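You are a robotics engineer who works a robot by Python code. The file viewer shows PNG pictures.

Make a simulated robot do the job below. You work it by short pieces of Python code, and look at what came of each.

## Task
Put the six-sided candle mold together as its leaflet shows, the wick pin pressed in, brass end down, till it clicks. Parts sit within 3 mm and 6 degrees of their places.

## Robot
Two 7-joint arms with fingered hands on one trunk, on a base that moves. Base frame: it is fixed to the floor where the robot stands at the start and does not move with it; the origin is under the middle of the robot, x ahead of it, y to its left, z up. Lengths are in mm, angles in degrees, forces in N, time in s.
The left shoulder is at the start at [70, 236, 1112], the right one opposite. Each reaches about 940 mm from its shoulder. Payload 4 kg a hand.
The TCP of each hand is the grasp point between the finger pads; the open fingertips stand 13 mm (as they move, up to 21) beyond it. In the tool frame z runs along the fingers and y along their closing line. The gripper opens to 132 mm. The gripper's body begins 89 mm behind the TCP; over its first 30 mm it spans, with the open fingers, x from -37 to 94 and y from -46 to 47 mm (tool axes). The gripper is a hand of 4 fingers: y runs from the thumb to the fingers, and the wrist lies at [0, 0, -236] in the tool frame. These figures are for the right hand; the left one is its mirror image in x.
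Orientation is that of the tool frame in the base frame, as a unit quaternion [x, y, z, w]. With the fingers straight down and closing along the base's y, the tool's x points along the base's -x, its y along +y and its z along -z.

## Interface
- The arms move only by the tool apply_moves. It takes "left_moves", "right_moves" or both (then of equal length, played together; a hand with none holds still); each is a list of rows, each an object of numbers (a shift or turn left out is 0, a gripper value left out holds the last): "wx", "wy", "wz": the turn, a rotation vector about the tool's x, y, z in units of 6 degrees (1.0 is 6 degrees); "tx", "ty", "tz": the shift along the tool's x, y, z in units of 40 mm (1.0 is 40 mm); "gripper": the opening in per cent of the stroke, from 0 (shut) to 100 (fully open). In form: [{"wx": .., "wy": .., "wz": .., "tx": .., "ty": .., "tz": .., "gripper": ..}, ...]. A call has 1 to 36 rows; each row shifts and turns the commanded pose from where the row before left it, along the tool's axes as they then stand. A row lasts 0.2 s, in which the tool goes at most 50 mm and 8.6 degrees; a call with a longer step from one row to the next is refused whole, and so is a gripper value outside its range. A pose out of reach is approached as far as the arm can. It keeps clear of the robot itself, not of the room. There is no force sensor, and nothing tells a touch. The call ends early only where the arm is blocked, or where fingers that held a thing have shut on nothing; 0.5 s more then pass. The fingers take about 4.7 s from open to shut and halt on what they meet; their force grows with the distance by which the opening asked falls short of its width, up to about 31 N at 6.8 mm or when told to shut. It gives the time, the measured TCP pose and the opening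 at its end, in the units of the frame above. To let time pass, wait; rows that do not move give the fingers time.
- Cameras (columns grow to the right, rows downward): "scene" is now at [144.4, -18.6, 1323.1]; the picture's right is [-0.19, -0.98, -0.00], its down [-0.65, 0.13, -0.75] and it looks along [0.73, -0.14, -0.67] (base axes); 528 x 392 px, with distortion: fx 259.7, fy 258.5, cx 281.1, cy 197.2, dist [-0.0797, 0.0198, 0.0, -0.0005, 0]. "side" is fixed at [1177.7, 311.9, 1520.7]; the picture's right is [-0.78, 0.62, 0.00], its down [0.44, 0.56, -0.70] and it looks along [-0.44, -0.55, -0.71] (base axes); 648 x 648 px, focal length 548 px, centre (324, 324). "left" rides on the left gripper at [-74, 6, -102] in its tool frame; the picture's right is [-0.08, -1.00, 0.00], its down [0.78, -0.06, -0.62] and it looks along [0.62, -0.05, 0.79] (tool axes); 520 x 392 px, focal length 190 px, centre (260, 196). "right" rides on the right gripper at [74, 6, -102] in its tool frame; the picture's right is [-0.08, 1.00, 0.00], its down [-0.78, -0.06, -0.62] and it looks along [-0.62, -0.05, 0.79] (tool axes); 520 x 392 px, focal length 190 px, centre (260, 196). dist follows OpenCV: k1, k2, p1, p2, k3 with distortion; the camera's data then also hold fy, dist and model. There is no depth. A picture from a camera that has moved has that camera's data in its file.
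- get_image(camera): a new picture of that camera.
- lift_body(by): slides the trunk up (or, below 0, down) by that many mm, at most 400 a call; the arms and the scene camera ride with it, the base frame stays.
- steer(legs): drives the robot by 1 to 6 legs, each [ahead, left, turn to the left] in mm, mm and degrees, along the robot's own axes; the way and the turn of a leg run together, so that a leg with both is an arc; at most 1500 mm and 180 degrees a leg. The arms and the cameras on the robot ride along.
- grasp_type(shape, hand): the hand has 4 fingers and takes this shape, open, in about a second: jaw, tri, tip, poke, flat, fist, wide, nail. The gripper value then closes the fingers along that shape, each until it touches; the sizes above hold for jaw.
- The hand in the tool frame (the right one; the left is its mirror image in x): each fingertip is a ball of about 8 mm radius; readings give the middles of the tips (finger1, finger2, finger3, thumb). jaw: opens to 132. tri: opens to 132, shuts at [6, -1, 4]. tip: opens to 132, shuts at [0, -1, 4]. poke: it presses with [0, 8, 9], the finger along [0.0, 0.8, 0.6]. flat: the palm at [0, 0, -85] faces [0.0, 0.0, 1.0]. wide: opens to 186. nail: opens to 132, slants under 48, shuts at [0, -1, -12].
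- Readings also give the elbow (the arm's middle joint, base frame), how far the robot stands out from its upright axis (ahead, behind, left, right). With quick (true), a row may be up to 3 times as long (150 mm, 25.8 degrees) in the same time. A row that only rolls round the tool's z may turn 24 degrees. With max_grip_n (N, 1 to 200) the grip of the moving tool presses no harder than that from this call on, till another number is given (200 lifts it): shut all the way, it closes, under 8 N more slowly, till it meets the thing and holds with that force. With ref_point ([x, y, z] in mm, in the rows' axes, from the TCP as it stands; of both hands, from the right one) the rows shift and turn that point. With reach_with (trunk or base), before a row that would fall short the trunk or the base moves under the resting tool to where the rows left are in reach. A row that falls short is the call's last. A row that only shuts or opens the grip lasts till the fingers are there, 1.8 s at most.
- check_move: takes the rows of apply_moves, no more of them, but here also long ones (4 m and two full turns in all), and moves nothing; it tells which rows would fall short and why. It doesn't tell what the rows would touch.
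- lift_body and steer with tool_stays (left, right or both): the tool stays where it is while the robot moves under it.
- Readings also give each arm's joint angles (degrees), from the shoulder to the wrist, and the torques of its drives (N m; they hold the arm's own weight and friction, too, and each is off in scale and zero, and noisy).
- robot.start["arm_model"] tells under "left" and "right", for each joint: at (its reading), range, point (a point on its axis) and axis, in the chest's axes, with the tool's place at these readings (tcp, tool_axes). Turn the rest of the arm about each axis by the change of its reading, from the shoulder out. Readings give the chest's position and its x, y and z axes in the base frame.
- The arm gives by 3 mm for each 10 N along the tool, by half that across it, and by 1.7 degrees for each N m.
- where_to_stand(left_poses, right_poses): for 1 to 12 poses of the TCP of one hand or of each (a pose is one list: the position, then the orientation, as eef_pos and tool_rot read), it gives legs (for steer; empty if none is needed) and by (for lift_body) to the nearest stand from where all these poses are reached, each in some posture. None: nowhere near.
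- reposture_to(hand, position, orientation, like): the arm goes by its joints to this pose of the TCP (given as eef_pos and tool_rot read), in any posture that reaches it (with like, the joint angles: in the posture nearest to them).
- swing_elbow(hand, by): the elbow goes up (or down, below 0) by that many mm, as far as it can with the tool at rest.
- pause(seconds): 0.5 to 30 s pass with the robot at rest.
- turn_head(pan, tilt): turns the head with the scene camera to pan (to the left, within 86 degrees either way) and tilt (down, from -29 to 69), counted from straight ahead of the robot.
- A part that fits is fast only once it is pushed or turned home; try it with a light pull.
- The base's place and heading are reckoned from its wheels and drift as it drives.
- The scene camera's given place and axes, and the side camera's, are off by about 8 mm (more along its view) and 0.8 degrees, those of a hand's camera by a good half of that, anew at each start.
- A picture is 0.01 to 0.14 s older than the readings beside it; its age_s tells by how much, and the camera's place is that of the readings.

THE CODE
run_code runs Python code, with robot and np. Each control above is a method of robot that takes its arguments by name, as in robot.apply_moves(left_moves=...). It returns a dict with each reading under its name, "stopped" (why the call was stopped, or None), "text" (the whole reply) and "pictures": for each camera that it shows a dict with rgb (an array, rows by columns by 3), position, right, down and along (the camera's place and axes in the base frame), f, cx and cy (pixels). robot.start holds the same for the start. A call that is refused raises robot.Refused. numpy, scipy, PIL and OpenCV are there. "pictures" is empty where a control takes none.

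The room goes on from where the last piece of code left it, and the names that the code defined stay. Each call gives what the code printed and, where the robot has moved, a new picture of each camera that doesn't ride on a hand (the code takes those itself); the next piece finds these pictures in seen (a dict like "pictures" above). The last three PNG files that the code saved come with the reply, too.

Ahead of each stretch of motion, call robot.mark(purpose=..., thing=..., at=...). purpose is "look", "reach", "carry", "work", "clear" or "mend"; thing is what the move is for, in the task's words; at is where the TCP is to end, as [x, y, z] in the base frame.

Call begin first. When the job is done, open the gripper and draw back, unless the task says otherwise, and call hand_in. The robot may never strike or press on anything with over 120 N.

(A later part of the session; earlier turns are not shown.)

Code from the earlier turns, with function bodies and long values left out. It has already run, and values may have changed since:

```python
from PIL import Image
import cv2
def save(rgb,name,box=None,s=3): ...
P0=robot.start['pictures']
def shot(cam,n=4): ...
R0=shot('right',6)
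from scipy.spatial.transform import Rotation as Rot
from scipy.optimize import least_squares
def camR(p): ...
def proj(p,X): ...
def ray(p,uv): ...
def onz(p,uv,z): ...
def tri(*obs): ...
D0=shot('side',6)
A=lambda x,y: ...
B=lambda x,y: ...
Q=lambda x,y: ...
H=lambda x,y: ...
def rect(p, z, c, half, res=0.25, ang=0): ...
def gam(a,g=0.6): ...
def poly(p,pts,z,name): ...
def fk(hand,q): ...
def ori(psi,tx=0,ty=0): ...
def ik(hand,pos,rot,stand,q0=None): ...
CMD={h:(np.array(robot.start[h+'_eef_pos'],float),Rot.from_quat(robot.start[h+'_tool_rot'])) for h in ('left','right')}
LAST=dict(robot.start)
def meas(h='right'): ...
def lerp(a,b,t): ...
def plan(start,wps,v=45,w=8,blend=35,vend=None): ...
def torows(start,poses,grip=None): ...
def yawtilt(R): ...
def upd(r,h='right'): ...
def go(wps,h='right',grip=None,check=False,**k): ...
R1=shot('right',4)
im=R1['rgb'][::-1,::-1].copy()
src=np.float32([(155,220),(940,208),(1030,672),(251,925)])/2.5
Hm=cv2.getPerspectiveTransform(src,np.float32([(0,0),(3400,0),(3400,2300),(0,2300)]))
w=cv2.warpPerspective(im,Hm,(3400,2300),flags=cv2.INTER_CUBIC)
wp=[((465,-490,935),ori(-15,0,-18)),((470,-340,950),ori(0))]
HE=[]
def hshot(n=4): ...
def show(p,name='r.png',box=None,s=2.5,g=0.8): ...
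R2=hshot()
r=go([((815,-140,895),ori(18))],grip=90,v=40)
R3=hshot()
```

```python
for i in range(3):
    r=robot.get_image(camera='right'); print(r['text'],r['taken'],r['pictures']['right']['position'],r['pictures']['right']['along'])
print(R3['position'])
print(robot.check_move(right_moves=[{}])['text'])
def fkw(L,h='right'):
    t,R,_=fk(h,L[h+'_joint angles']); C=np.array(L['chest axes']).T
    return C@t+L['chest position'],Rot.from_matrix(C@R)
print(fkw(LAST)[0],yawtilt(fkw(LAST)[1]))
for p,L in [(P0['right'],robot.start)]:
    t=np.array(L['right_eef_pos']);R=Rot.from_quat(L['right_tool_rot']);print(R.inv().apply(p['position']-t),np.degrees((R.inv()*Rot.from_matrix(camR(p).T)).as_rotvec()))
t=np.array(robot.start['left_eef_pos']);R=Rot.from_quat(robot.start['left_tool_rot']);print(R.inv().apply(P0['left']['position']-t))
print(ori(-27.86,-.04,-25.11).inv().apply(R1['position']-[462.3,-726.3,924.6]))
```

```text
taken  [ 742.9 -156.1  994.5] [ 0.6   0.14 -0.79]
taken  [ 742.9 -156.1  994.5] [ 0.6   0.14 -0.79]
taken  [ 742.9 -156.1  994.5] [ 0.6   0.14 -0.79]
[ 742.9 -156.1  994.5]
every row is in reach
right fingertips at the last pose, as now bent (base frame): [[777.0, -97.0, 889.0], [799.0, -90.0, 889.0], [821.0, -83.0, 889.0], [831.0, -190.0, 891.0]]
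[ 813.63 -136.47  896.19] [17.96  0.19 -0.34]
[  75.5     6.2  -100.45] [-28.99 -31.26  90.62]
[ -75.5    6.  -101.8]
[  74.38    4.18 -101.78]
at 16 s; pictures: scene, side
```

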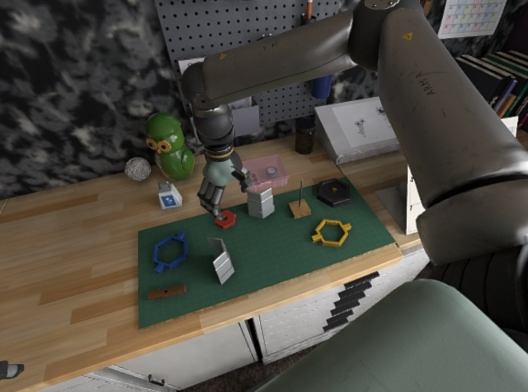

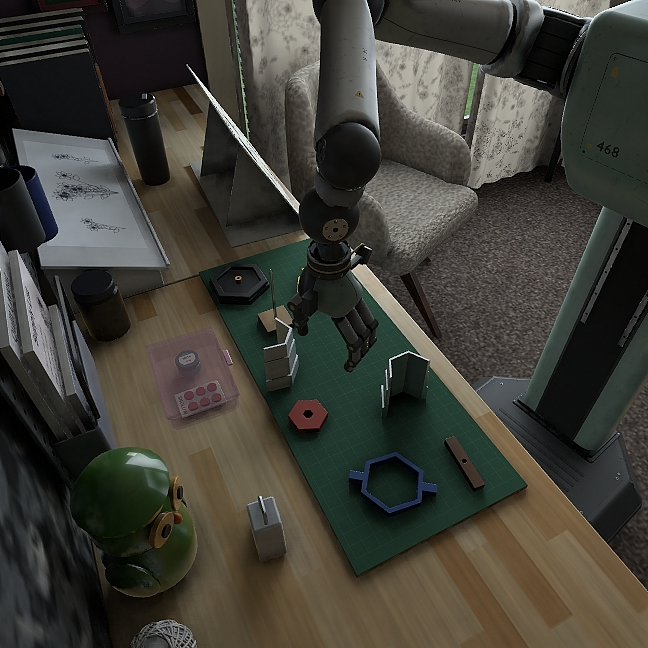

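```python
HR=Rot.from_rotvec(np.radians([-29.0,-31.26,90.62])); HT=np.array([74.4,5.7,-101.6])
def camfrom(t,R,like=None):
    M=R.as_matrix(); p=dict(like or R2); p.update(position=np.array(t,float),right=M[:,0],down=M[:,1],along=M[:,2]); return p
TC=camfrom(HT,HR)
F=lambda x,y,s=2.5,o=(0,0):(520-o[0]-x/s,392-o[1]-y/s)
def onx(p,uv,x):
    d=ray(p,uv); return p['position']+d*(x-p['position'][0])/d[0]
for n,q,x in [('f pip',(300,510),34),('f dip',(336,603),32),('t pip',(980,388),12),('t dip',(961,484),10),('f pip',(293,512),34),('f dip',(391,603),32),('t pip',(1005,374),12),('t dip',(899,487),10)]:
    print(n,onx(TC,F(*q),x))
print((np.array([520,392])-proj(TC,R3['tips']))*2.5)
print('shA v',tri((R2,F(519,461)),(R3,F(943,623))),tri((R2,F(585,453)),(R3,F(1066,630))))
print('shA v2',tri((R2,F(526,499)),(R3,F(899,660))),tri((R2,F(593,489)),(R3,F(1019,668))))
print('shA v1',tri((R2,F(535,541)),(R3,F(858,697))))
print('shA v0',tri((R2,F(543,564)),(R3,F(838,719))),tri((R2,F(605,551)),(R3,F(933,725))))
print('shB v',tri((R2,F(152,619)),(R3,F(379,769))),tri((R2,F(80,708)),(R3,F(251,951))))
print('shB v2',tri((R2,F(210,640)),(R3,F(432,783))),tri((R2,F(146,730)),(R3,F(328,950))))
print('shB v0',tri((R2,F(301,682)),(R3,F(497,802))))
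print('block',tri((R2,F(672,544)),(R3,F(1068,759))),tri((R2,F(750,550)),(R3,F(1222,824))),tri((R2,F(664,625)),(R3,F(1050,907))))
show(R2,'a.png',(255,170,415,275),8)
show(R3,'b.png',(230,195,440,300),6)
show(R3,'c.png',(15,250,210,392),6)
```

```text
f pip [ 34.    49.36 -50.31]
f dip [ 32.    61.15 -19.15]
t pip [ 12.   -58.76 -45.65]
t dip [ 10.   -72.97 -14.2 ]
f pip [ 34.    50.46 -49.97]
f dip [ 32.    51.8  -17.57]
t pip [ 12.   -61.64 -48.58]
t dip [ 10.   -57.74 -14.56]
[[442.08 610.49]
 [457.95 531.  ]
 [474.89 464.08]
 [842.72 500.35]]
shA v (array([ 825.12, -233.84,  849.44]), [array([ 0.3, -1. ]), array([-1. ,  1.6])]) (array([ 831.21, -271.64,  847.98]), [array([ 0. , -0.1]), array([-0.1,  0.2])])
shA v2 (array([ 822.41, -231.86,  818.63]), [array([ 0.1, -0.4]), array([-0.4,  0.6])]) (array([ 828.53, -273.6 ,  818.29]), [array([-0.1,  0.3]), array([ 0.3, -0.5])])
shA v1 (array([ 818.84, -230.19,  777.75]), [array([-0.1,  0.2]), array([ 0.2, -0.3])])
shA v0 (array([ 816.64, -230.54,  749.34]), [array([-0.,  0.]), array([ 0. , -0.1])]) (array([ 825.33, -275.51,  746.75]), [array([-0.,  0.]), array([ 0. , -0.1])])
shB v (array([744.33, -81.55, 852.01]), [array([-1.7,  0.8]), array([ 2.4, -1.2])]) (array([707.48, -74.56, 852.4 ]), [array([-2.1,  0.8]), array([ 3.2, -1.6])])
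shB v2 (array([745.44, -84.96, 822.87]), [array([-1.1,  0.6]), array([ 1.6, -1. ])]) (array([705.25, -77.64, 823.54]), [array([-1.8,  0.8]), array([ 2.6, -1.6])])
shB v0 (array([747.17, -85.5 , 747.63]), [array([-0.7,  0.6]), array([ 1. , -0.7])])
block (array([ 820.21, -324.94,  758.96]), [array([-0.1,  0.3]), array([ 0.3, -0.4])]) (array([ 810.07, -379.97,  758.41]), [array([ 0. , -0.1]), array([-0.1,  0.1])]) (array([ 766.65, -314.07,  742.82]), [array([-0.1,  0.4]), array([ 0.3, -0.6])])
at 16 s; pictures: a.png, b.png, c.png
```

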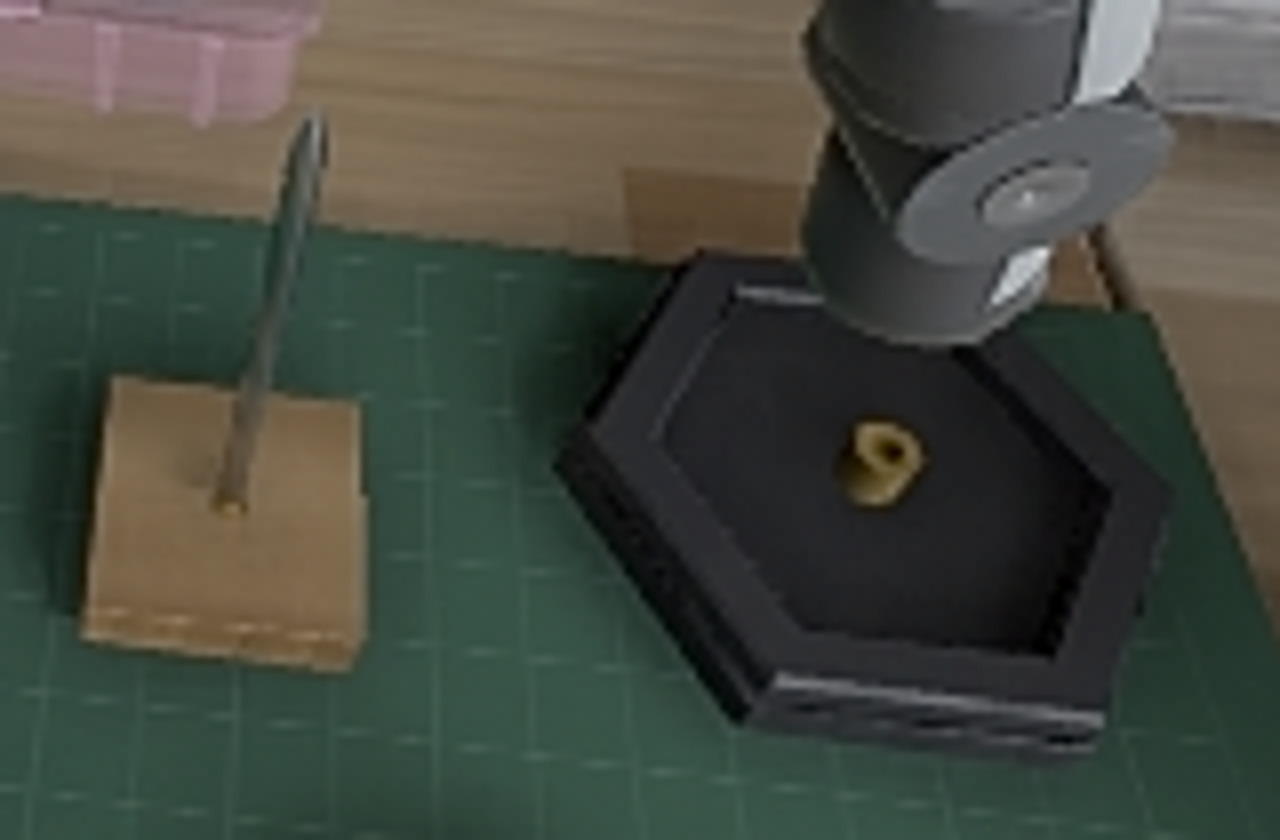

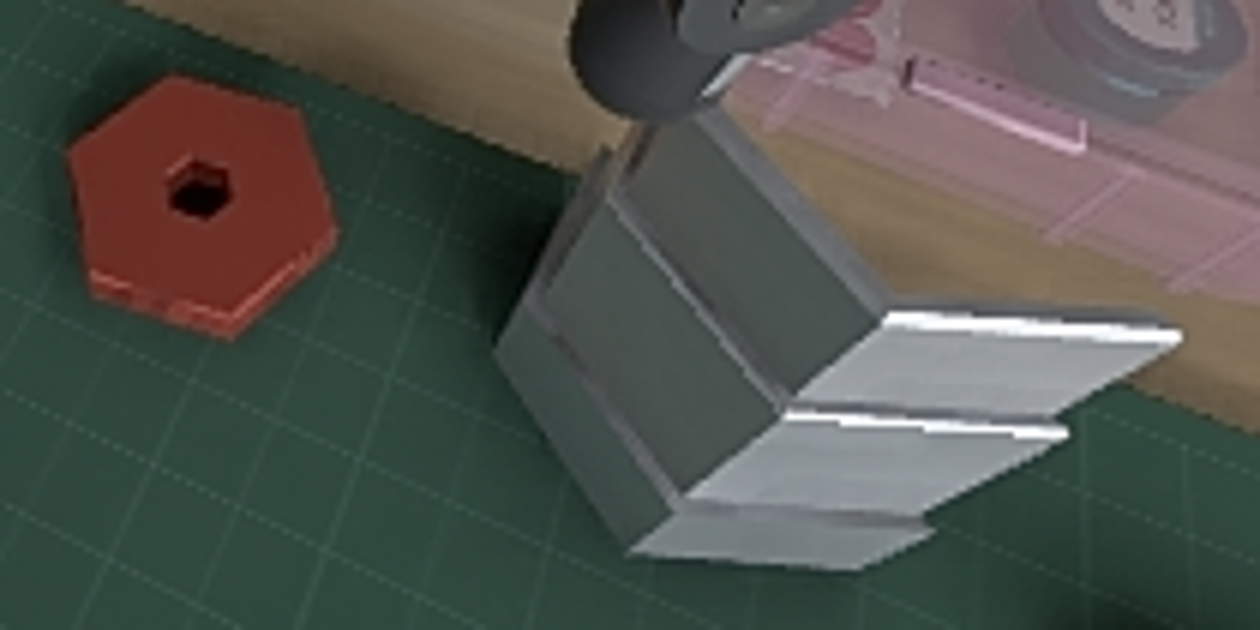

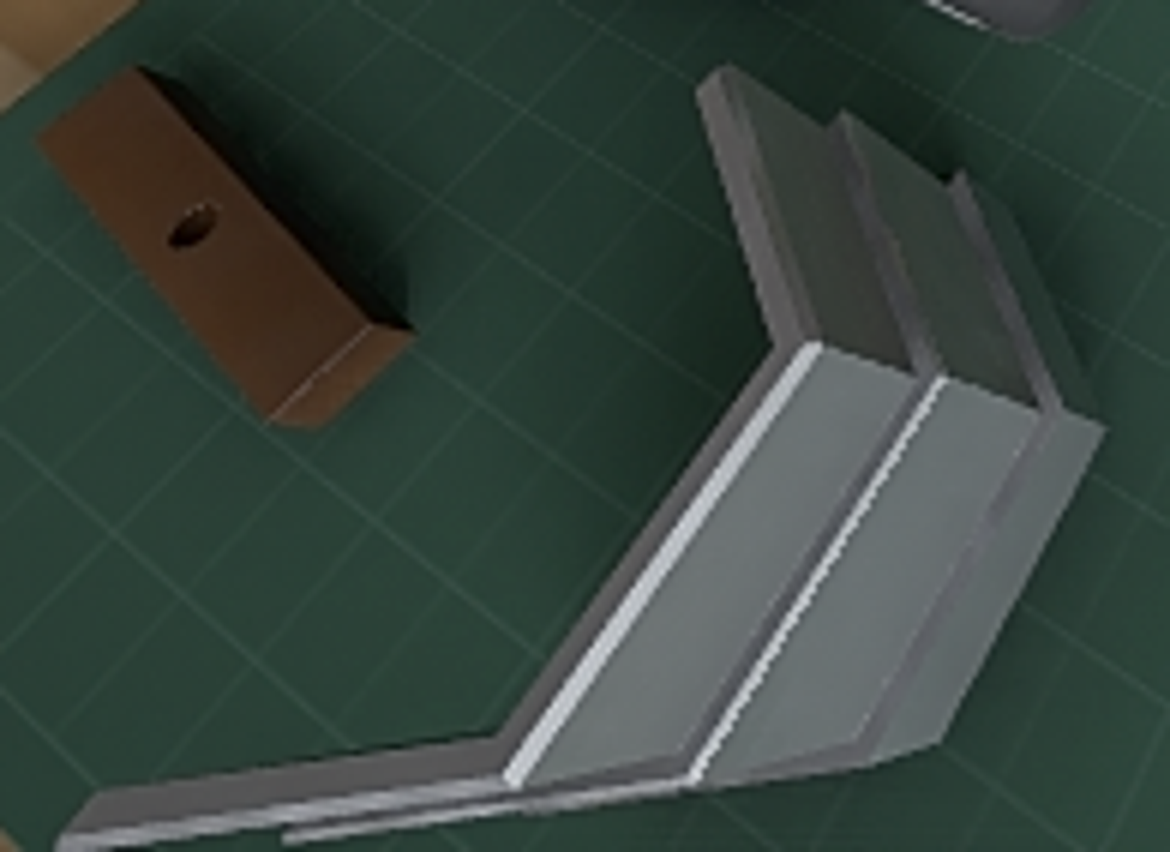

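```python
LIB=r'''
from scipy.ndimage import map_coordinates, gaussian_filter
def hexv(a,z,ks=range(6)):
    an=np.radians(30+60*np.array(list(ks))); return np.stack([a/np.cos(np.pi/6)*np.cos(an),a/np.cos(np.pi/6)*np.sin(an),np.full(len(an),z)],1)
def circ(r,z,n=12):
    an=np.arange(n)*2*np.pi/n; r=r*2/(1+np.cos(np.pi/n)); return np.stack([r*np.cos(an),r*np.sin(an),np.full(n,z)],1)
def boxv(x0,x1,w,z): return np.array([[x0,-w,z],[x1,-w,z],[x1,w,z],[x0,w,z]],float)
def loop(v): return np.stack([v,np.roll(v,-1,0)],1)
def chain(v): return np.stack([v[:-1],v[1:]],1)
def vert(a,b): return np.stack([a,b],1)
def prism(a,b): return [loop(a),loop(b),vert(a,b)]
def ringsol(ai,ao,z0,z1,ks=range(6)):
    return [np.r_[hexv(ai,z0,[k,k+1]),hexv(ao,z0,[k,k+1]),hexv(ai,z1,[k,k+1]),hexv(ao,z1,[k,k+1])] for k in ks]
def model(ty,P,sol=False):
    g=lambda *ks:[P[ty+'.'+k] for k in ks]
    if ty=='red':
        a,h,ai=g('a','h','ai')
        if sol: return ringsol(ai,a,0,h)
        E=prism(hexv(a,0),hexv(a,h))+[loop(hexv(ai,h))]
    elif ty in('yel','blue'):
        ai,ao,h,L,w=g('ai','ao','h','L','w')
        if sol: return ringsol(ai,ao,0,h)+[np.r_[boxv(s*ao,s*L,w,0),boxv(s*ao,s*L,w,h)] for s in(1,-1)]
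        E=prism(hexv(ai,0),hexv(ai,h))[:2]
        for z in (0,h):
            v=np.r_[boxv(ao,L,w,z),hexv(ao,z,[0,1,2])]; E+=[loop(np.r_[v,v*[-1,-1,1]])]
        v=np.r_[v,v*[-1,-1,1]]; E+=[vert(v*[1,1,0],v)]
    elif ty=='sh':
        ai,a1,a2,a3,h1,h2,h3,c=g('ai','a1','a2','a3','h1','h2','h3','c'); k=[-2,-1,0,1]
        if sol: return ringsol(ai,a1,0,h1,k[:3])+ringsol(ai,a2,0,h2-c,k[:3])+ringsol(ai,a3,0,h3-c,k[:3])+ringsol(ai,a3-c,0,h3,k[:3])
        E=[chain(hexv(a,z,k)) for a,z in [(ai,0),(ai,h3),(a1,0),(a1,h1),(a2,h1),(a2,h2-c),(a3,h2),(a3,h3-c),(a3-c,h3)]]
        E+=[vert(hexv(a,z0,k),hexv(a,z1,k)) for a,z0,z1 in [(ai,0,h3),(a1,0,h1),(a2,h1,h2-c),(a3,h2,h3-c)]]
    elif ty in('bar','block'):
        L,w,h=g('L','w','h')
        if sol: return [np.r_[boxv(-L,L,w,0),boxv(-L,L,w,h)]]
        E=prism(boxv(-L,L,w,0),boxv(-L,L,w,h))
        if ty=='bar': E+=[loop(circ(P['bar.r'],h,8))]
    elif ty=='base':
        a,h,ai,ao,h2,r,h3=g('a','h','ai','ao','h2','r','h3')
        if sol: return [np.r_[hexv(a,0),hexv(a,h)],np.r_[circ(r,0),circ(r,h3)]]+ringsol(ai,ao,0,h2)
        E=prism(hexv(a,0),hexv(a,h))+[loop(hexv(ai,h2)),loop(hexv(ao,h2)),loop(hexv(ai,h)),loop(circ(r,h3)),loop(circ(r,h))]
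    elif ty=='mat':
        if sol: return []
        L,w,sx,sy,ox,oy=g('L','w','sx','sy','ox','oy')
        E=[np.array([[[ox+i*sx,-w+8,0],[ox+i*sx,w-8,0]] for i in range(-6,7)]+[[[-L+8,oy+i*sy,0],[L-8,oy+i*sy,0]] for i in range(-17,18)])]
    elif ty=='pin':
        r,L=g('r','L')
        if sol: return [np.r_[circ(r+.7,0),circ(r+.7,L)]]
        return np.zeros((0,2,3))
    return np.concatenate(E)
PK=('x','y','z','yaw','rx','ry')
def inst(n,ty,x,y,z,yaw,rx=0,ry=0):
    TY[n]=ty
    for k,v in zip(PK,(x,y,z,yaw,rx,ry)): PAR[n+':'+k]=float(v)
def ipose(n,P=None):
    P=P or PAR; x,y,z,yaw,rx,ry=[P[n+':'+k] for k in PK]
    return np.array([x,y,z+P['zm']]),Rot.from_rotvec(np.radians([rx,ry,0]))*Rot.from_rotvec([0,0,np.radians(yaw)])
def setpose(n,ty,t,R):
    z=R.apply([0,0,1]); ax=np.cross([0,0,1],z); s=np.linalg.norm(ax); rv=ax/max(s,1e-12)*np.arctan2(s,z[2])
    yaw=np.degrees((Rot.from_rotvec(rv).inv()*R).as_rotvec()[2]); inst(n,ty,t[0],t[1],t[2]-PAR['zm'],yaw,*np.degrees(rv[:2]))
def tow(n,X,P=None):
    t,R=ipose(n,P); return np.asarray(X)@R.as_matrix().T+t
def vcam(n,P=None):
    P=P or PAR; v=VW[n]; p=v['p']; t=p['position']; R=v['R']; k=v['key']
    if v['hand']:
        Rt=R*HR.inv(); t=t+Rt.apply([P['he0'],P['he1'],P['he2']]); R=Rt*Rot.from_rotvec(np.radians([P['he3'],P['he4'],P['he5']]))*HR
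    if v.get('pre'):
        Q=Rot.from_rotvec([0,0,np.radians(P['od2'])]); t=Q.apply(t)+[P['od0'],P['od1'],0]; R=Q*R
    d=[P[k+'#%d'%i] for i in range(6)]
    c=camfrom(t+d[:3],Rot.from_rotvec(np.radians(d[3:]))*R,p)
    if v['hand']: c['f']=p['f']+P['df']
    return c
def toolcam(P=None):
    P=P or PAR; c=camfrom(HT+[P['he0'],P['he1'],P['he2']],Rot.from_rotvec(np.radians([P['he3'],P['he4'],P['he5']]))*HR); c['f']=189.7+P['df']; return c
def vtool(n,P=None):
    c=vcam(n,P); tc=toolcam(P); R=Rot.from_matrix(camR(c).T@camR(tc)); return c['position']-R.apply(tc['position']),R
def addview(n,p,parts,hand=True,key=None,pre=False,mask=None):
    key=key or n
    VW[n]=dict(p=p,R=Rot.from_matrix(camR(p).T),parts=list(parts),hand=hand,key=key,pre=pre,mask=mask if mask is not None else np.zeros(p['rgb'].shape[:2],np.uint8),obs={},im=np.sqrt(p['rgb'].astype(float)+4)*16)
    for i in range(6): PAR.setdefault(key+'#%d'%i,0.)
from scipy.spatial import ConvexHull
def hidden(C,X,hulls):
    hid=np.zeros(len(X),bool); D=C-X; L=np.linalg.norm(D,axis=1); D=D/L[:,None]
    for eq in hulls:
        num=-(X@eq[:,:3].T+eq[:,3]+0.05); den=D@eq[:,:3].T; den=np.where(np.abs(den)<1e-9,1e-9,den); t=num/den
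        t0=np.where(den<0,t,0).max(1).clip(0); t1=np.where(den>0,t,1e9).min(1)
        hid|=(np.minimum(t1,L)>t0+1e-3)
    return hid
def samples(n,step=2.5):
    v=VW[n]; c=vcam(n); H,W=v['mask'].shape; out={}
    hulls=[ConvexHull(tow(k,s)).equations for k in v['parts'] for s in model(TY[k],PAR,True)]
    for k in v['parts']:
        E=tow(k,model(TY[k],PAR))
        if not len(E): continue
        ei=[];tt=[]
        dep=(E-c['position'])@c['along']
        for i,e in enumerate(E):
            if dep[i].min()>15: l=np.linalg.norm(np.diff(proj(c,e),axis=0)); m=int(min(150,max(1,l/(step*(3 if TY[k]=='mat' else 1)))))
            else: m=80
            ei+=[i]*m; tt+=list((np.arange(m)+1)/(m+1))
        ei=np.array(ei);tt=np.array(tt); d=E[ei,1]-E[ei,0]; X=E[ei,0]+d*tt[:,None]
        uv=proj(c,X); tg=proj(c,X+d*1e-4)-uv; tg/=np.linalg.norm(tg,axis=1)[:,None]+1e-15
        ok=((X-c['position'])@c['along']>15)&(uv[:,0]>4)&(uv[:,0]<W-4)&(uv[:,1]>4)&(uv[:,1]<H-4)
        ok[ok]=v['mask'][uv[ok,1].astype(int),uv[ok,0].astype(int)]==0
        ok[ok]=~hidden(c['position'],X[ok],hulls)
        out[k]=(ei[ok],tt[ok],uv[ok],tg[ok])
    return out
from scipy.spatial import cKDTree
def detect(n,rng=2.5,only=None,sep=1.8):
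    v=VW[n]; S=samples(n); im=v['im']; s=np.arange(-rng-1.5,rng+1.51,.25)
    S2=samples(n,1.); ks=[k for k in S2 if TY[k]!='mat']
    AU=np.concatenate([S2[k][2] for k in ks]); AT=np.concatenate([S2[k][3] for k in ks]); tree=cKDTree(AU)
    for k,(ei,tt,uv,tg) in S.items():
        if only and k not in only: continue
        v['obs'].pop(k,None)
        if not len(ei): continue
        mat=TY[k]=='mat'; nr=tg[:,::-1]*[1,-1]; al=np.arange(-4,4.1) if mat else np.array([-1,0,1.])
        G=uv[:,None,None]+s[None,:,None,None]*nr[:,None,None]+al[None,None,:,None]*tg[:,None,None]-.5
        pr=np.stack([map_coordinates(im[...,ch],[G[...,1],G[...,0]],order=3,mode='nearest').mean(2) for ch in range(3)],-1)
        if mat:
            g=pr.mean(2); sc=g[:,6:-6]-.5*(g[:,:-12]+g[:,12:]); thr=1.2
            ok=((pr[...,1]-pr[...,0]).min(1)>8)&(np.ptp(g,axis=1)<22)&(tree.query(uv)[0]>5)
        else:
            sc=np.linalg.norm(pr[:,8:-4]-pr[:,4:-8],axis=2); thr=7; ok=np.ones(len(uv),bool)
            for i,nb in enumerate(tree.query_ball_point(uv,sep+.3)):
                if nb:
                    dn=np.abs((AU[nb]-uv[i])@nr[i]); ok[i]=not np.any((dn>.5)&(dn<sep)&(np.abs(AT[nb]@tg[i])>.9))
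        ss=s[6:-6]; pk=np.zeros_like(sc); pk[:,1:-1]=np.where((sc[:,1:-1]>=sc[:,:-2])&(sc[:,1:-1]>sc[:,2:]),sc[:,1:-1],0)
        j=np.clip((pk*np.exp(-.5*(ss/(rng*.55))**2)).argmax(1),1,len(ss)-2); I=np.arange(len(j)); a,b,c=sc[I,j-1],sc[I,j],sc[I,j+1]
        off=ss[j]+.25*.5*(a-c)/np.minimum(a-2*b+c,-1e-9); ok&=pk[I,j]>thr
        w=np.clip(b/(thr*3.5),.2,1)*(.8 if mat else 1)
        v['obs'][k]=(ei[ok],tt[ok],(uv+off[:,None]*nr)[ok],nr[ok],w[ok])
def rob(r,s): return np.sign(r)*s*np.sqrt(np.log1p((r/s)**2))
def eres(views,P,only=None,raw=False):
    M={};R=[]
    for n in views:
        c=vcam(n,P)
        for k,(ei,tt,m,nr,w) in VW[n]['obs'].items():
            if only and k not in only: continue
            if k not in M: M[k]=tow(k,model(TY[k],P),P)
            E=M[k]; r=((proj(c,E[ei,0]+(E[ei,1]-E[ei,0])*tt[:,None])-m)*nr).sum(1)
            R.append(r if raw else w*rob(r,.4)/.6)
    return np.concatenate(R) if R else np.zeros(0)
def solve(free,fun,it=6,sd=False):
    x0=np.array([PAR[k] for k in free])
    def f(x):
        P=dict(PAR); P.update(zip(free,x)); return np.r_[fun(P),(x-x0)*.05]
    s=least_squares(f,x0,max_nfev=it,diff_step=None); PAR.update(zip(free,s.x))
    if sd: return dict(zip(free,np.sqrt(np.diag(np.linalg.inv(s.jac.T@s.jac)))))
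def vk(*ns): return [VW[n]['key']+'#%d'%i for n in ns for i in range(6)]
def ik_(ns,ks=('x','y','yaw')): return [n+':'+k for n in ns for k in ks]
def vprior(ns,P): return np.concatenate([np.array([P[k] for k in vk(n)])/([1,1,1,.15,.15,.15] if VW[n]['hand'] else [12,12,12,1,1,1]) for n in ns])
def overlay(n,name,box=None,s=2.5,g=.7,parts=None,pts=None,center=None,half=50,thick=1):
    v=VW[n]; im=v['p']['rgb']; H,W=im.shape[:2]; fl=v['hand']
    T=(lambda uv:np.array([W,H])-uv) if fl else (lambda uv:uv)
    if center is not None:
        cc=T(proj(vcam(n),center)).astype(int); box=(cc[0]-half,cc[1]-half,cc[0]+half,cc[1]+half); s=500/half
    box=box or (0,0,W,H); I=Image.fromarray(gam(im[::-1,::-1] if fl else im,g)).crop(box); I=np.array(I.resize((int(I.width*s),int(I.height*s)),Image.BICUBIC))
    for k,(ei,tt,uv,tg) in samples(n,2.).items():
        if parts is not None and k not in parts: continue
        for q in (T(uv)-box[:2])*s: cv2.circle(I,(int(q[0]),int(q[1])),thick,(0,255,255) if TY[k]=='mat' else (255,0,255),-1)
    if pts is not None:
        for q in (T(proj(vcam(n),np.array(pts).reshape(-1,3)))-box[:2])*s: cv2.circle(I,(int(q[0]),int(q[1])),2,(0,255,0),-1)
    Image.fromarray(I).save(name)
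def pp(*ns):
    for n in ns: print(n,np.array([PAR[n+':'+k] for k in PK]))
def pd(*ts):
    for t in ts: print(t,{k.split('.')[1]:round(float(v),2) for k,v in PAR.items() if k.startswith(t+'.')})
'''
exec(LIB)
PAR={'zm':752.,'df':0.,'od0':0.,'od1':0.,'od2':0.,**{'he%d'%i:0. for i in range(6)}};TY={};VW={}
for ty,d in dict(red=dict(a=29.1,h=10,ai=7.5),yel=dict(ai=34.5,ao=42,h=12,L=63,w=6.2),blue=dict(ai=37.5,ao=44.5,h=12,L=66,w=6.2),sh=dict(ai=30,a1=39,a2=36,a3=33,h1=30,h2=72,h3=102,c=1),bar=dict(L=45.5,w=8.3,h=10,r=3.8),block=dict(L=28,w=28,h=15),base=dict(a=55,h=10,ai=41,ao=51,h2=18,r=6.5,h3=22),mat=dict(L=145,w=355,sx=20,sy=20,ox=0,oy=0),pin=dict(r=2.5,L=135)).items():
    for k,v in d.items(): PAR[ty+'.'+k]=float(v)
inst('red0','red',872,-122,0,-3.5);inst('yel0','yel',660,-369,0,79.5);inst('blue0','blue',846,55,0,131);inst('shA0','sh',857,-249,0,129);inst('shB0','sh',727,-44,0,-100)
inst('bar0','bar',736,100,0,71.5);inst('block','block',788,-346,0,-11);inst('base','base',783,-478,0,-11);inst('mat','mat',755,-190,0,-12);inst('pin0','pin',788,-346,2,0)
ALL=['mat','red0','yel0','blue0','shA0','shB0','bar0','block','base','pin0']
def pmask(polys,s=2.5):
    m=np.zeros((392,520),np.uint8)
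    for q in polys: cv2.fillPoly(m,[np.int32([F(x,y,s) for x,y in q])],1)
    return cv2.dilate(m,np.ones((7,7),np.uint8))
palm=[(170,0),(270,105),(520,180),(780,190),(1040,130),(1190,0)]
M_open=pmask([palm,[(275,100),(245,460),(225,510),(290,610),(365,652),(412,630),(446,480),(480,270),(515,170)],[(830,160),(888,370),(888,510),(930,537),(1005,480),(1040,370),(1035,120)]])
M_90=pmask([palm,[(275,100),(240,460),(220,500),(345,615),(470,645),(505,600),(518,460),(455,350),(515,170)],[(830,160),(898,350),(808,500),(840,542),(940,490),(1070,350),(1045,120)]])
addview('D0',D0,ALL,hand=False,key='D');addview('R0',R0,ALL,pre=True,mask=M_open);addview('R2',R2,ALL,mask=M_open);addview('R3',R3,ALL,mask=M_90)
m=M_open.copy();m[:,:520-75]=1;m[:,:520-100]=1; addview('R1',R1,ALL,pre=True,mask=m)
G8=lambda x,y:F(x,y,8,(255,170));G6=lambda x,y:F(x,y,6,(230,195));G7=lambda x,y:F(x,y,6,(15,250))
picks=[('D0','red0',lambda P:hexv(P['red.a'],P['red.h']),[A(*q) for q in [(491,930),(536,851),(633,846),(690,914),(647,992),(545,997)]]),
('R3','red0',lambda P:hexv(P['red.a'],P['red.h']),[G6(*q) for q in [(65,155),(170,70),(300,110),(340,232),(232,322),(88,272)]]),
('D0','yel0',lambda P:hexv(P['yel.ao'],P['yel.h']),[A(*q) for q in [(542,232),(643,197),(741,233),(738,313),(633,352),(534,313)]]),
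('R2','yel0',lambda P:hexv(P['yel.ao'],P['yel.h']),[F(*q) for q in [(720,738),(793,700),(873,755),(893,864),(812,921),(718,845)]]),
('R0','yel0',lambda P:hexv(P['yel.ao'],P['yel.h']),[Q(*q) for q in [(527,477),(614,447),(699,490)]]),
('D0','blue0',lambda P:hexv(P['blue.ao'],P['blue.h']),[B(*q) for q in [(181,660),(329,610),(467,709),(457,859),(295,916),(155,805)]]),
('D0','bar0',lambda P:boxv(-P['bar.L'],P['bar.L'],P['bar.w'],P['bar.h']),[B(*q) for q in [(575,545),(622,531),(773,774),(723,792)]]),
('R3','bar0',lambda P:boxv(-P['bar.L'],P['bar.L'],P['bar.w'],P['bar.h']),[G7(*q) for q in [(35,140),(135,65),(372,323),(268,422)]]),
('D0','shA0',lambda P:hexv(P['sh.a3'],P['sh.h3']-1),[A(*q) for q in [(369,598),(481,573),(511,491)]]),
('R2','shA0',lambda P:np.r_[hexv(P['sh.a3'],P['sh.h3']-1),hexv(P['sh.a1'],0,[0,1])],[F(519,461),F(585,453),F(543,564),F(605,551)]),
('R3','shA0',lambda P:np.r_[hexv(P['sh.a3'],P['sh.h3']-1),hexv(P['sh.a1'],0,[-1,0,1])],[G6(*q) for q in [(882,323),(1182,341),(628,552),(860,570),(495,348)]]),
('D0','shB0',lambda P:hexv(P['sh.a3'],P['sh.h3']-1),[B(*q) for q in [(294,147),(392,102),(501,150)]]),
('R2','shB0',lambda P:np.r_[hexv(P['sh.a3'],P['sh.h3']-1),hexv(P['sh.a1'],0,[0])],[F(152,619),F(80,708),F(301,682)]),
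('R3','shB0',lambda P:np.r_[hexv(P['sh.a3'],P['sh.h3']-1),hexv(P['sh.a1'],0,[-1,0])],[G7(*q) for q in [(823,346),(520,788),(735,66),(1106,428),(941,743)]]),
('D0','block',lambda P:boxv(-P['block.L'],P['block.L'],P['block.w'],P['block.h']),[A(*q) for q in [(338,422),(467,376),(524,463),(391,512)]]),
('R2','block',lambda P:boxv(-P['block.L'],P['block.L'],P['block.w'],P['block.h']),[G8(*q) for q in [(110,374),(361,402),(366,638),(85,606)]]),
('R3','block',lambda P:boxv(-P['block.L'],P['block.L'],P['block.w'],P['block.h']),[F(1068,759),F(1222,824),F(1078,909)]),
('D0','base',lambda P:hexv(P['base.ai'],P['base.h2']),[A(*q) for q in [(130,254),(208,181),(318,184),(357,250),(286,317),(168,313)]]),
('R2','base',lambda P:hexv(P['base.ai'],P['base.h2']),[G8(*q) for q in [(735,284),(650,432),(803,626),(1055,660),(1115,487)]]),
('R0','base',lambda P:np.array([[0,0,P['base.h3']]]),[Q(776,328)]),('R2','base',lambda P:np.array([[0,0,P['base.h3']]]),[G8(890,448)]),('R1','base',lambda P:np.array([[0,0,P['base.h3']]]),[F(125,608)]),
('D0','mat',lambda P:boxv(-P['mat.L'],P['mat.L'],P['mat.w'],0),[A(657,27),A(45,212),(527,487),(358,575)]),
('R0','mat',lambda P:boxv(-P['mat.L'],P['mat.L'],P['mat.w'],0),[H(298,327),H(920,398)]),
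('R2','mat',lambda P:boxv(-P['mat.L'],P['mat.L'],P['mat.w'],0),[F(162,436),G8(1150,314)])]
PI=[]
for vn,k,fn,qs in picks:
    uv=proj(vcam(vn),tow(k,fn(PAR))); idx=[np.linalg.norm(uv-q,axis=1).argmin() for q in qs]; PI.append(idx)
def pres(P): return np.concatenate([(proj(vcam(vn,P),tow(k,fn(P)[i],P))-qs).ravel() for (vn,k,fn,qs),i in zip(picks,PI)])
HEK=['he%d'%i for i in range(6)]
def gprior(P): return np.r_[np.array([P[k] for k in HEK])/[4,4,4,.4,.4,.4],P['od0']/6,P['od1']/6,P['od2']/.5]
VS=['D0','R0','R1','R2','R3']
solve(vk(*VS)+HEK+['zm','od0','od1','od2','mat.L','mat.w','sh.h3','base.h3','base.h2','yel.h','red.h','block.h','bar.h']+ik_(ALL[:-1]),lambda P:np.r_[rob(pres(P),1.5)/.5,vprior(VS,P),gprior(P)],30)
print(np.abs(pres(PAR)).mean(),np.abs(pres(PAR)).max(),{k:round(PAR[k],2) for k in HEK+['zm','od0','od1','od2']})
for n in VS: print(n,np.array([PAR[k] for k in vk(n)]))
pp(*ALL);pd('mat','sh','base','yel','red','block','bar')
overlay('R2','a.png');overlay('R3','b.png')
```

```text
0.32738102508051287 2.185029207720504 {'he0': np.float64(0.63), 'he1': np.float64(2.28), 'he2': np.float64(-2.81), 'he3': np.float64(0.42), 'he4': np.float64(-0.05), 'he5': np.float64(0.1), 'zm': np.float64(749.74), 'od0': np.float64(1.49), 'od1': np.float64(3.05), 'od2': np.float64(-0.07)}
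D0 [ 1.57 -3.67  1.69 -0.19 -0.41 -0.02]
R0 [ 0.26 -0.47  0.13  0.02 -0.   -0.1 ]
R1 [-0.22  0.56  0.04  0.05  0.01  0.11]
R2 [ 0.53 -0.4  -1.18 -0.05 -0.03  0.11]
R3 [-0.62  0.46  1.   -0.1  -0.03 -0.1 ]
mat [ 756.88 -201.11    0.    -12.18    0.      0.  ]
red0 [ 872.31 -129.67    0.     -4.51    0.      0.  ]
yel0 [ 660.81 -374.29    0.     79.81    0.      0.  ]
blue0 [847.41  48.66   0.   130.45   0.     0.  ]
shA0 [ 859.48 -247.6     0.    128.73    0.      0.  ]
shB0 [ 731.5   -44.49    0.   -100.74    0.      0.  ]
bar0 [736.32  92.97   0.    71.71   0.     0.  ]
block [ 786.67 -346.75    0.    -12.02    0.      0.  ]
base [ 782.83 -485.86    0.    -12.12    0.      0.  ]
pin0 [ 788. -346.    2.    0.    0.    0.]
mat {'L': 147.29, 'w': 356.59, 'sx': 20.0, 'sy': 20.0, 'ox': 0.0, 'oy': 0.0}
sh {'ai': 30.0, 'a1': 39.0, 'a2': 36.0, 'a3': 33.0, 'h1': 30.0, 'h2': 72.0, 'h3': 103.65, 'c': 1.0}
base {'a': 55.0, 'h': 10.0, 'ai': 41.0, 'ao': 51.0, 'h2': 19.28, 'r': 6.5, 'h3': 24.54}
yel {'ai': 34.5, 'ao': 42.0, 'h': 13.59, 'L': 63.0, 'w': 6.2}
red {'a': 29.1, 'h': 10.7, 'ai': 7.5}
block {'L': 28.0, 'w': 28.0, 'h': 14.57}
bar {'L': 45.5, 'w': 8.3, 'h': 10.61, 'r': 3.8}
at 16 s; pictures: a.png, b.png
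```

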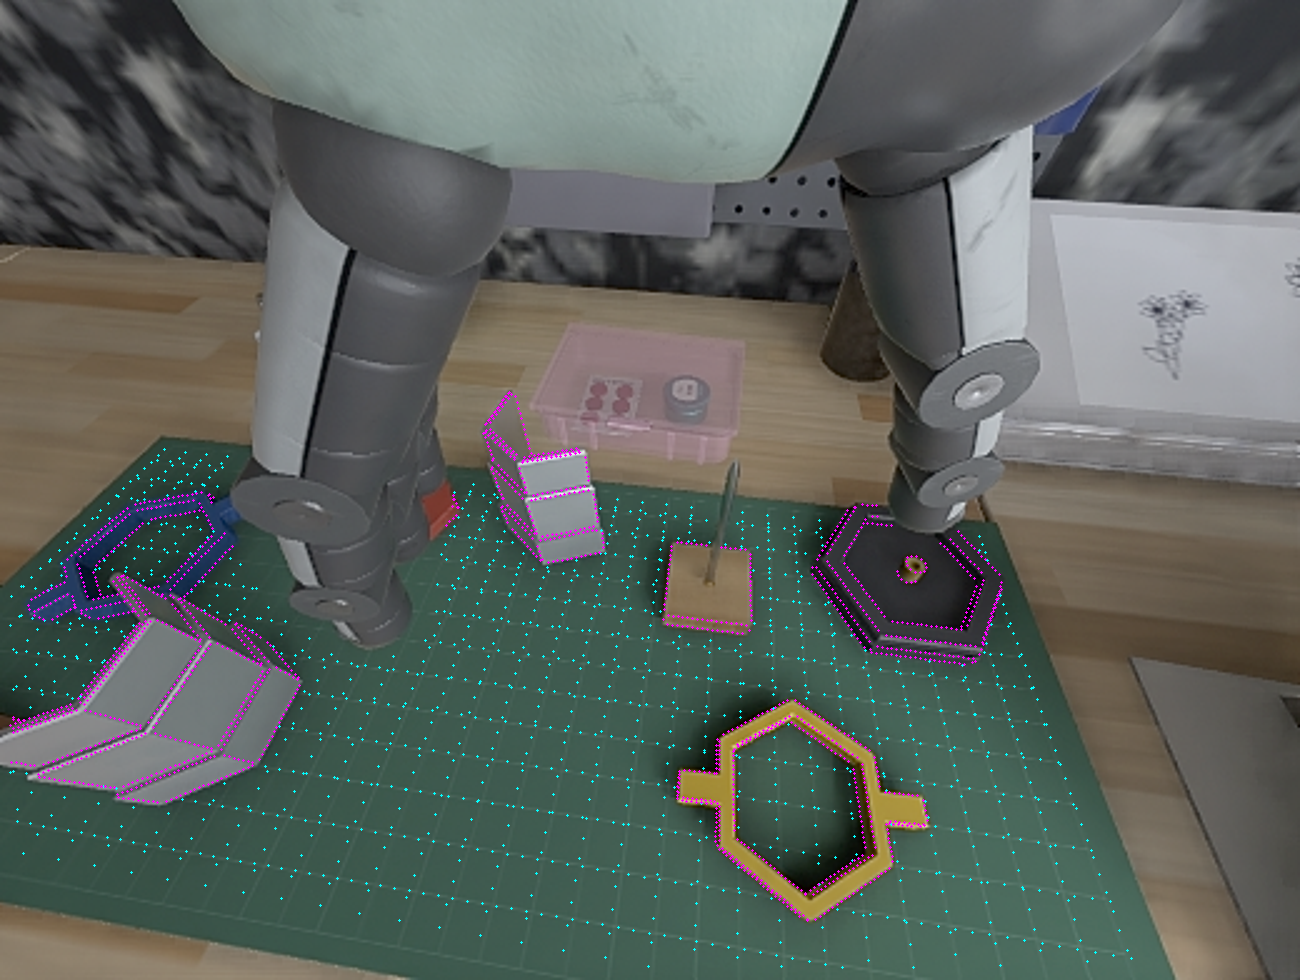

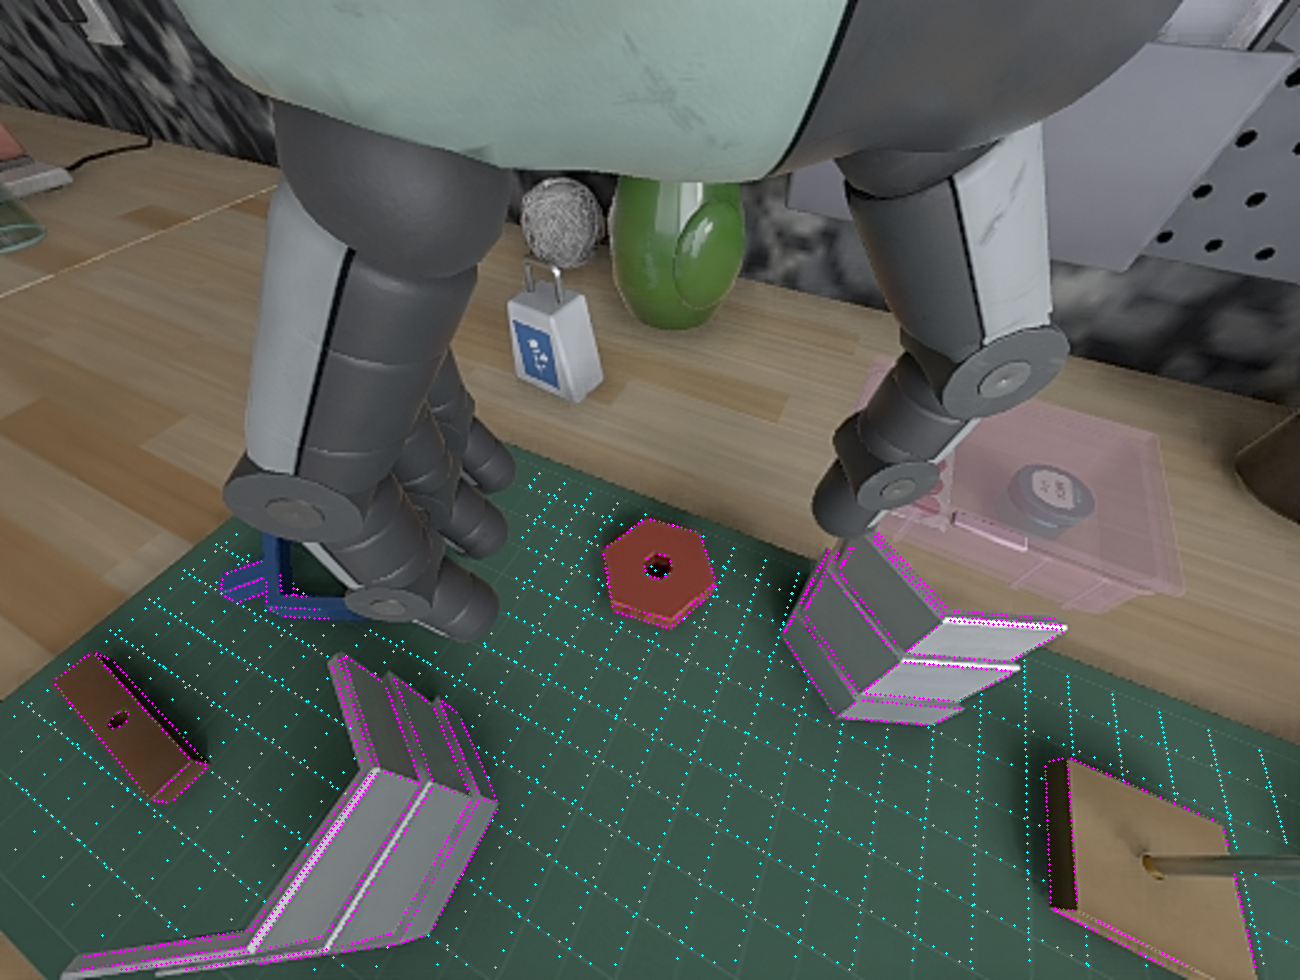

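```python
from scipy.signal import find_peaks
def matrect(n):
    xs=np.arange(-150,150,.5); ys=np.arange(-360,360,.5); Y,X=np.meshgrid(ys,xs)
    uv=(proj(vcam(n),tow('mat',np.stack([X,Y,0*X],-1)))-.5).astype(np.float32)
    return xs,ys,cv2.remap(VW[n]['im'].astype(np.float32),uv[...,0],uv[...,1],cv2.INTER_CUBIC)
for n in ['D0','R2','R3']:
    xs,ys,I=matrect(n); g=I.mean(2); hp=g-gaussian_filter(g,6); ok=cv2.erode(((I[...,1]-I[...,0]>10)&(I[...,1]>I[...,2])).astype(np.uint8),np.ones((11,11)))>0
    hp=np.clip(hp,-6,6)*ok
    for ax,c in ((1,xs),(0,ys)):
        pr=hp.sum(ax)/(ok.sum(ax)+30); pk,_=find_peaks(pr,prominence=.8,distance=8); print(n,c[pk])
    if n=='R2': Image.fromarray(np.uint8(128+hp*20)).save('a.png')
show(R3,'b.png',(155,165,225,265),10)
show(R3,'c.png',(310,160,390,230),10)
```

```text
D0 [-139.5 -131.5 -119.5 -111.   -99.5  -85.5  -79.5  -71.5  -60.   -48.   -40.   -33.   -20.   -11.     0.    11.5   19.5   33.    40.    49.    59.5   70.
   79.5   89.5   99.   104.   119.   128.   139.   146.5]
D0 [-351.  -338.5 -318.5 -299.5 -287.5 -279.5 -260.  -252.5 -240.5 -229.  -220.  -200.  -181.  -173.5 -160.  -149.5 -140.5 -127.5 -121.  -108.  -101.   -91.
  -81.5  -74.   -60.5  -48.5  -41.   -32.   -21.5  -12.    -2.     9.5   18.5   31.5   38.5   47.    58.    70.    77.5   91.5   97.5  108.5  118.5  123.5
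  138.   147.   157.5  169.   177.   187.   197.5  207.   217.5  230.5  237.   247.   256.5  264.5  276.5  283.   297.   307.5  317.   330.5  336.5  353.5]
R2 [-140.  -131.  -120.  -112.   -99.5  -87.5  -79.5  -68.5  -60.5  -50.5  -40.5  -31.   -21.   -11.5   -1.    10.    19.    28.    39.    46.5   59.    69.
   79.    90.5   98.   109.   118.   128.5  138. ]
R2 [-338.5 -330.5 -318.5 -307.5 -299.5 -291.  -280.  -271.5 -260.5 -250.5 -239.5 -232.  -220.  -210.5 -200.5 -193.5 -181.  -160.5 -148.  -141.  -130.5 -121.5
 -110.  -102.   -90.5  -82.5  -61.5  -51.   -42.   -34.5  -23.   -16.    -3.5   17.5   28.5   37.    47.    56.5   67.5   76.    95.5  107.5  116.5  130.
  135.5  155.   174.5  196.5  216.   229.5  255.5  275.5  295.   315.   334.5  348. ]
R3 [-140.  -132.5 -120.  -110.5 -100.   -92.   -80.   -67.5  -60.5  -50.5  -41.   -34.   -21.   -14.    -1.     6.    19.    31.5   39.5   51.    59.    70.
   79.    91.5   98.5  105.   118.   129.   138. ]
R3 [-210.5 -200.  -191.5 -180.5 -159.5 -140.  -120.5 -114.5 -101.   -92.5  -81.5  -73.5  -60.5  -49.   -41.   -29.5  -21.5  -11.5   -2.    19.    27.5   38.5
   51.    58.    65.    77.5   97.   109.5  118.   131.   137.5  157.   163.5  176.5  197.   216.5  227.   236.   244.   255.5  275.   296.   307.   315.5
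  335.   347.5]
at 16 s; pictures: a.png, b.png, c.png
```

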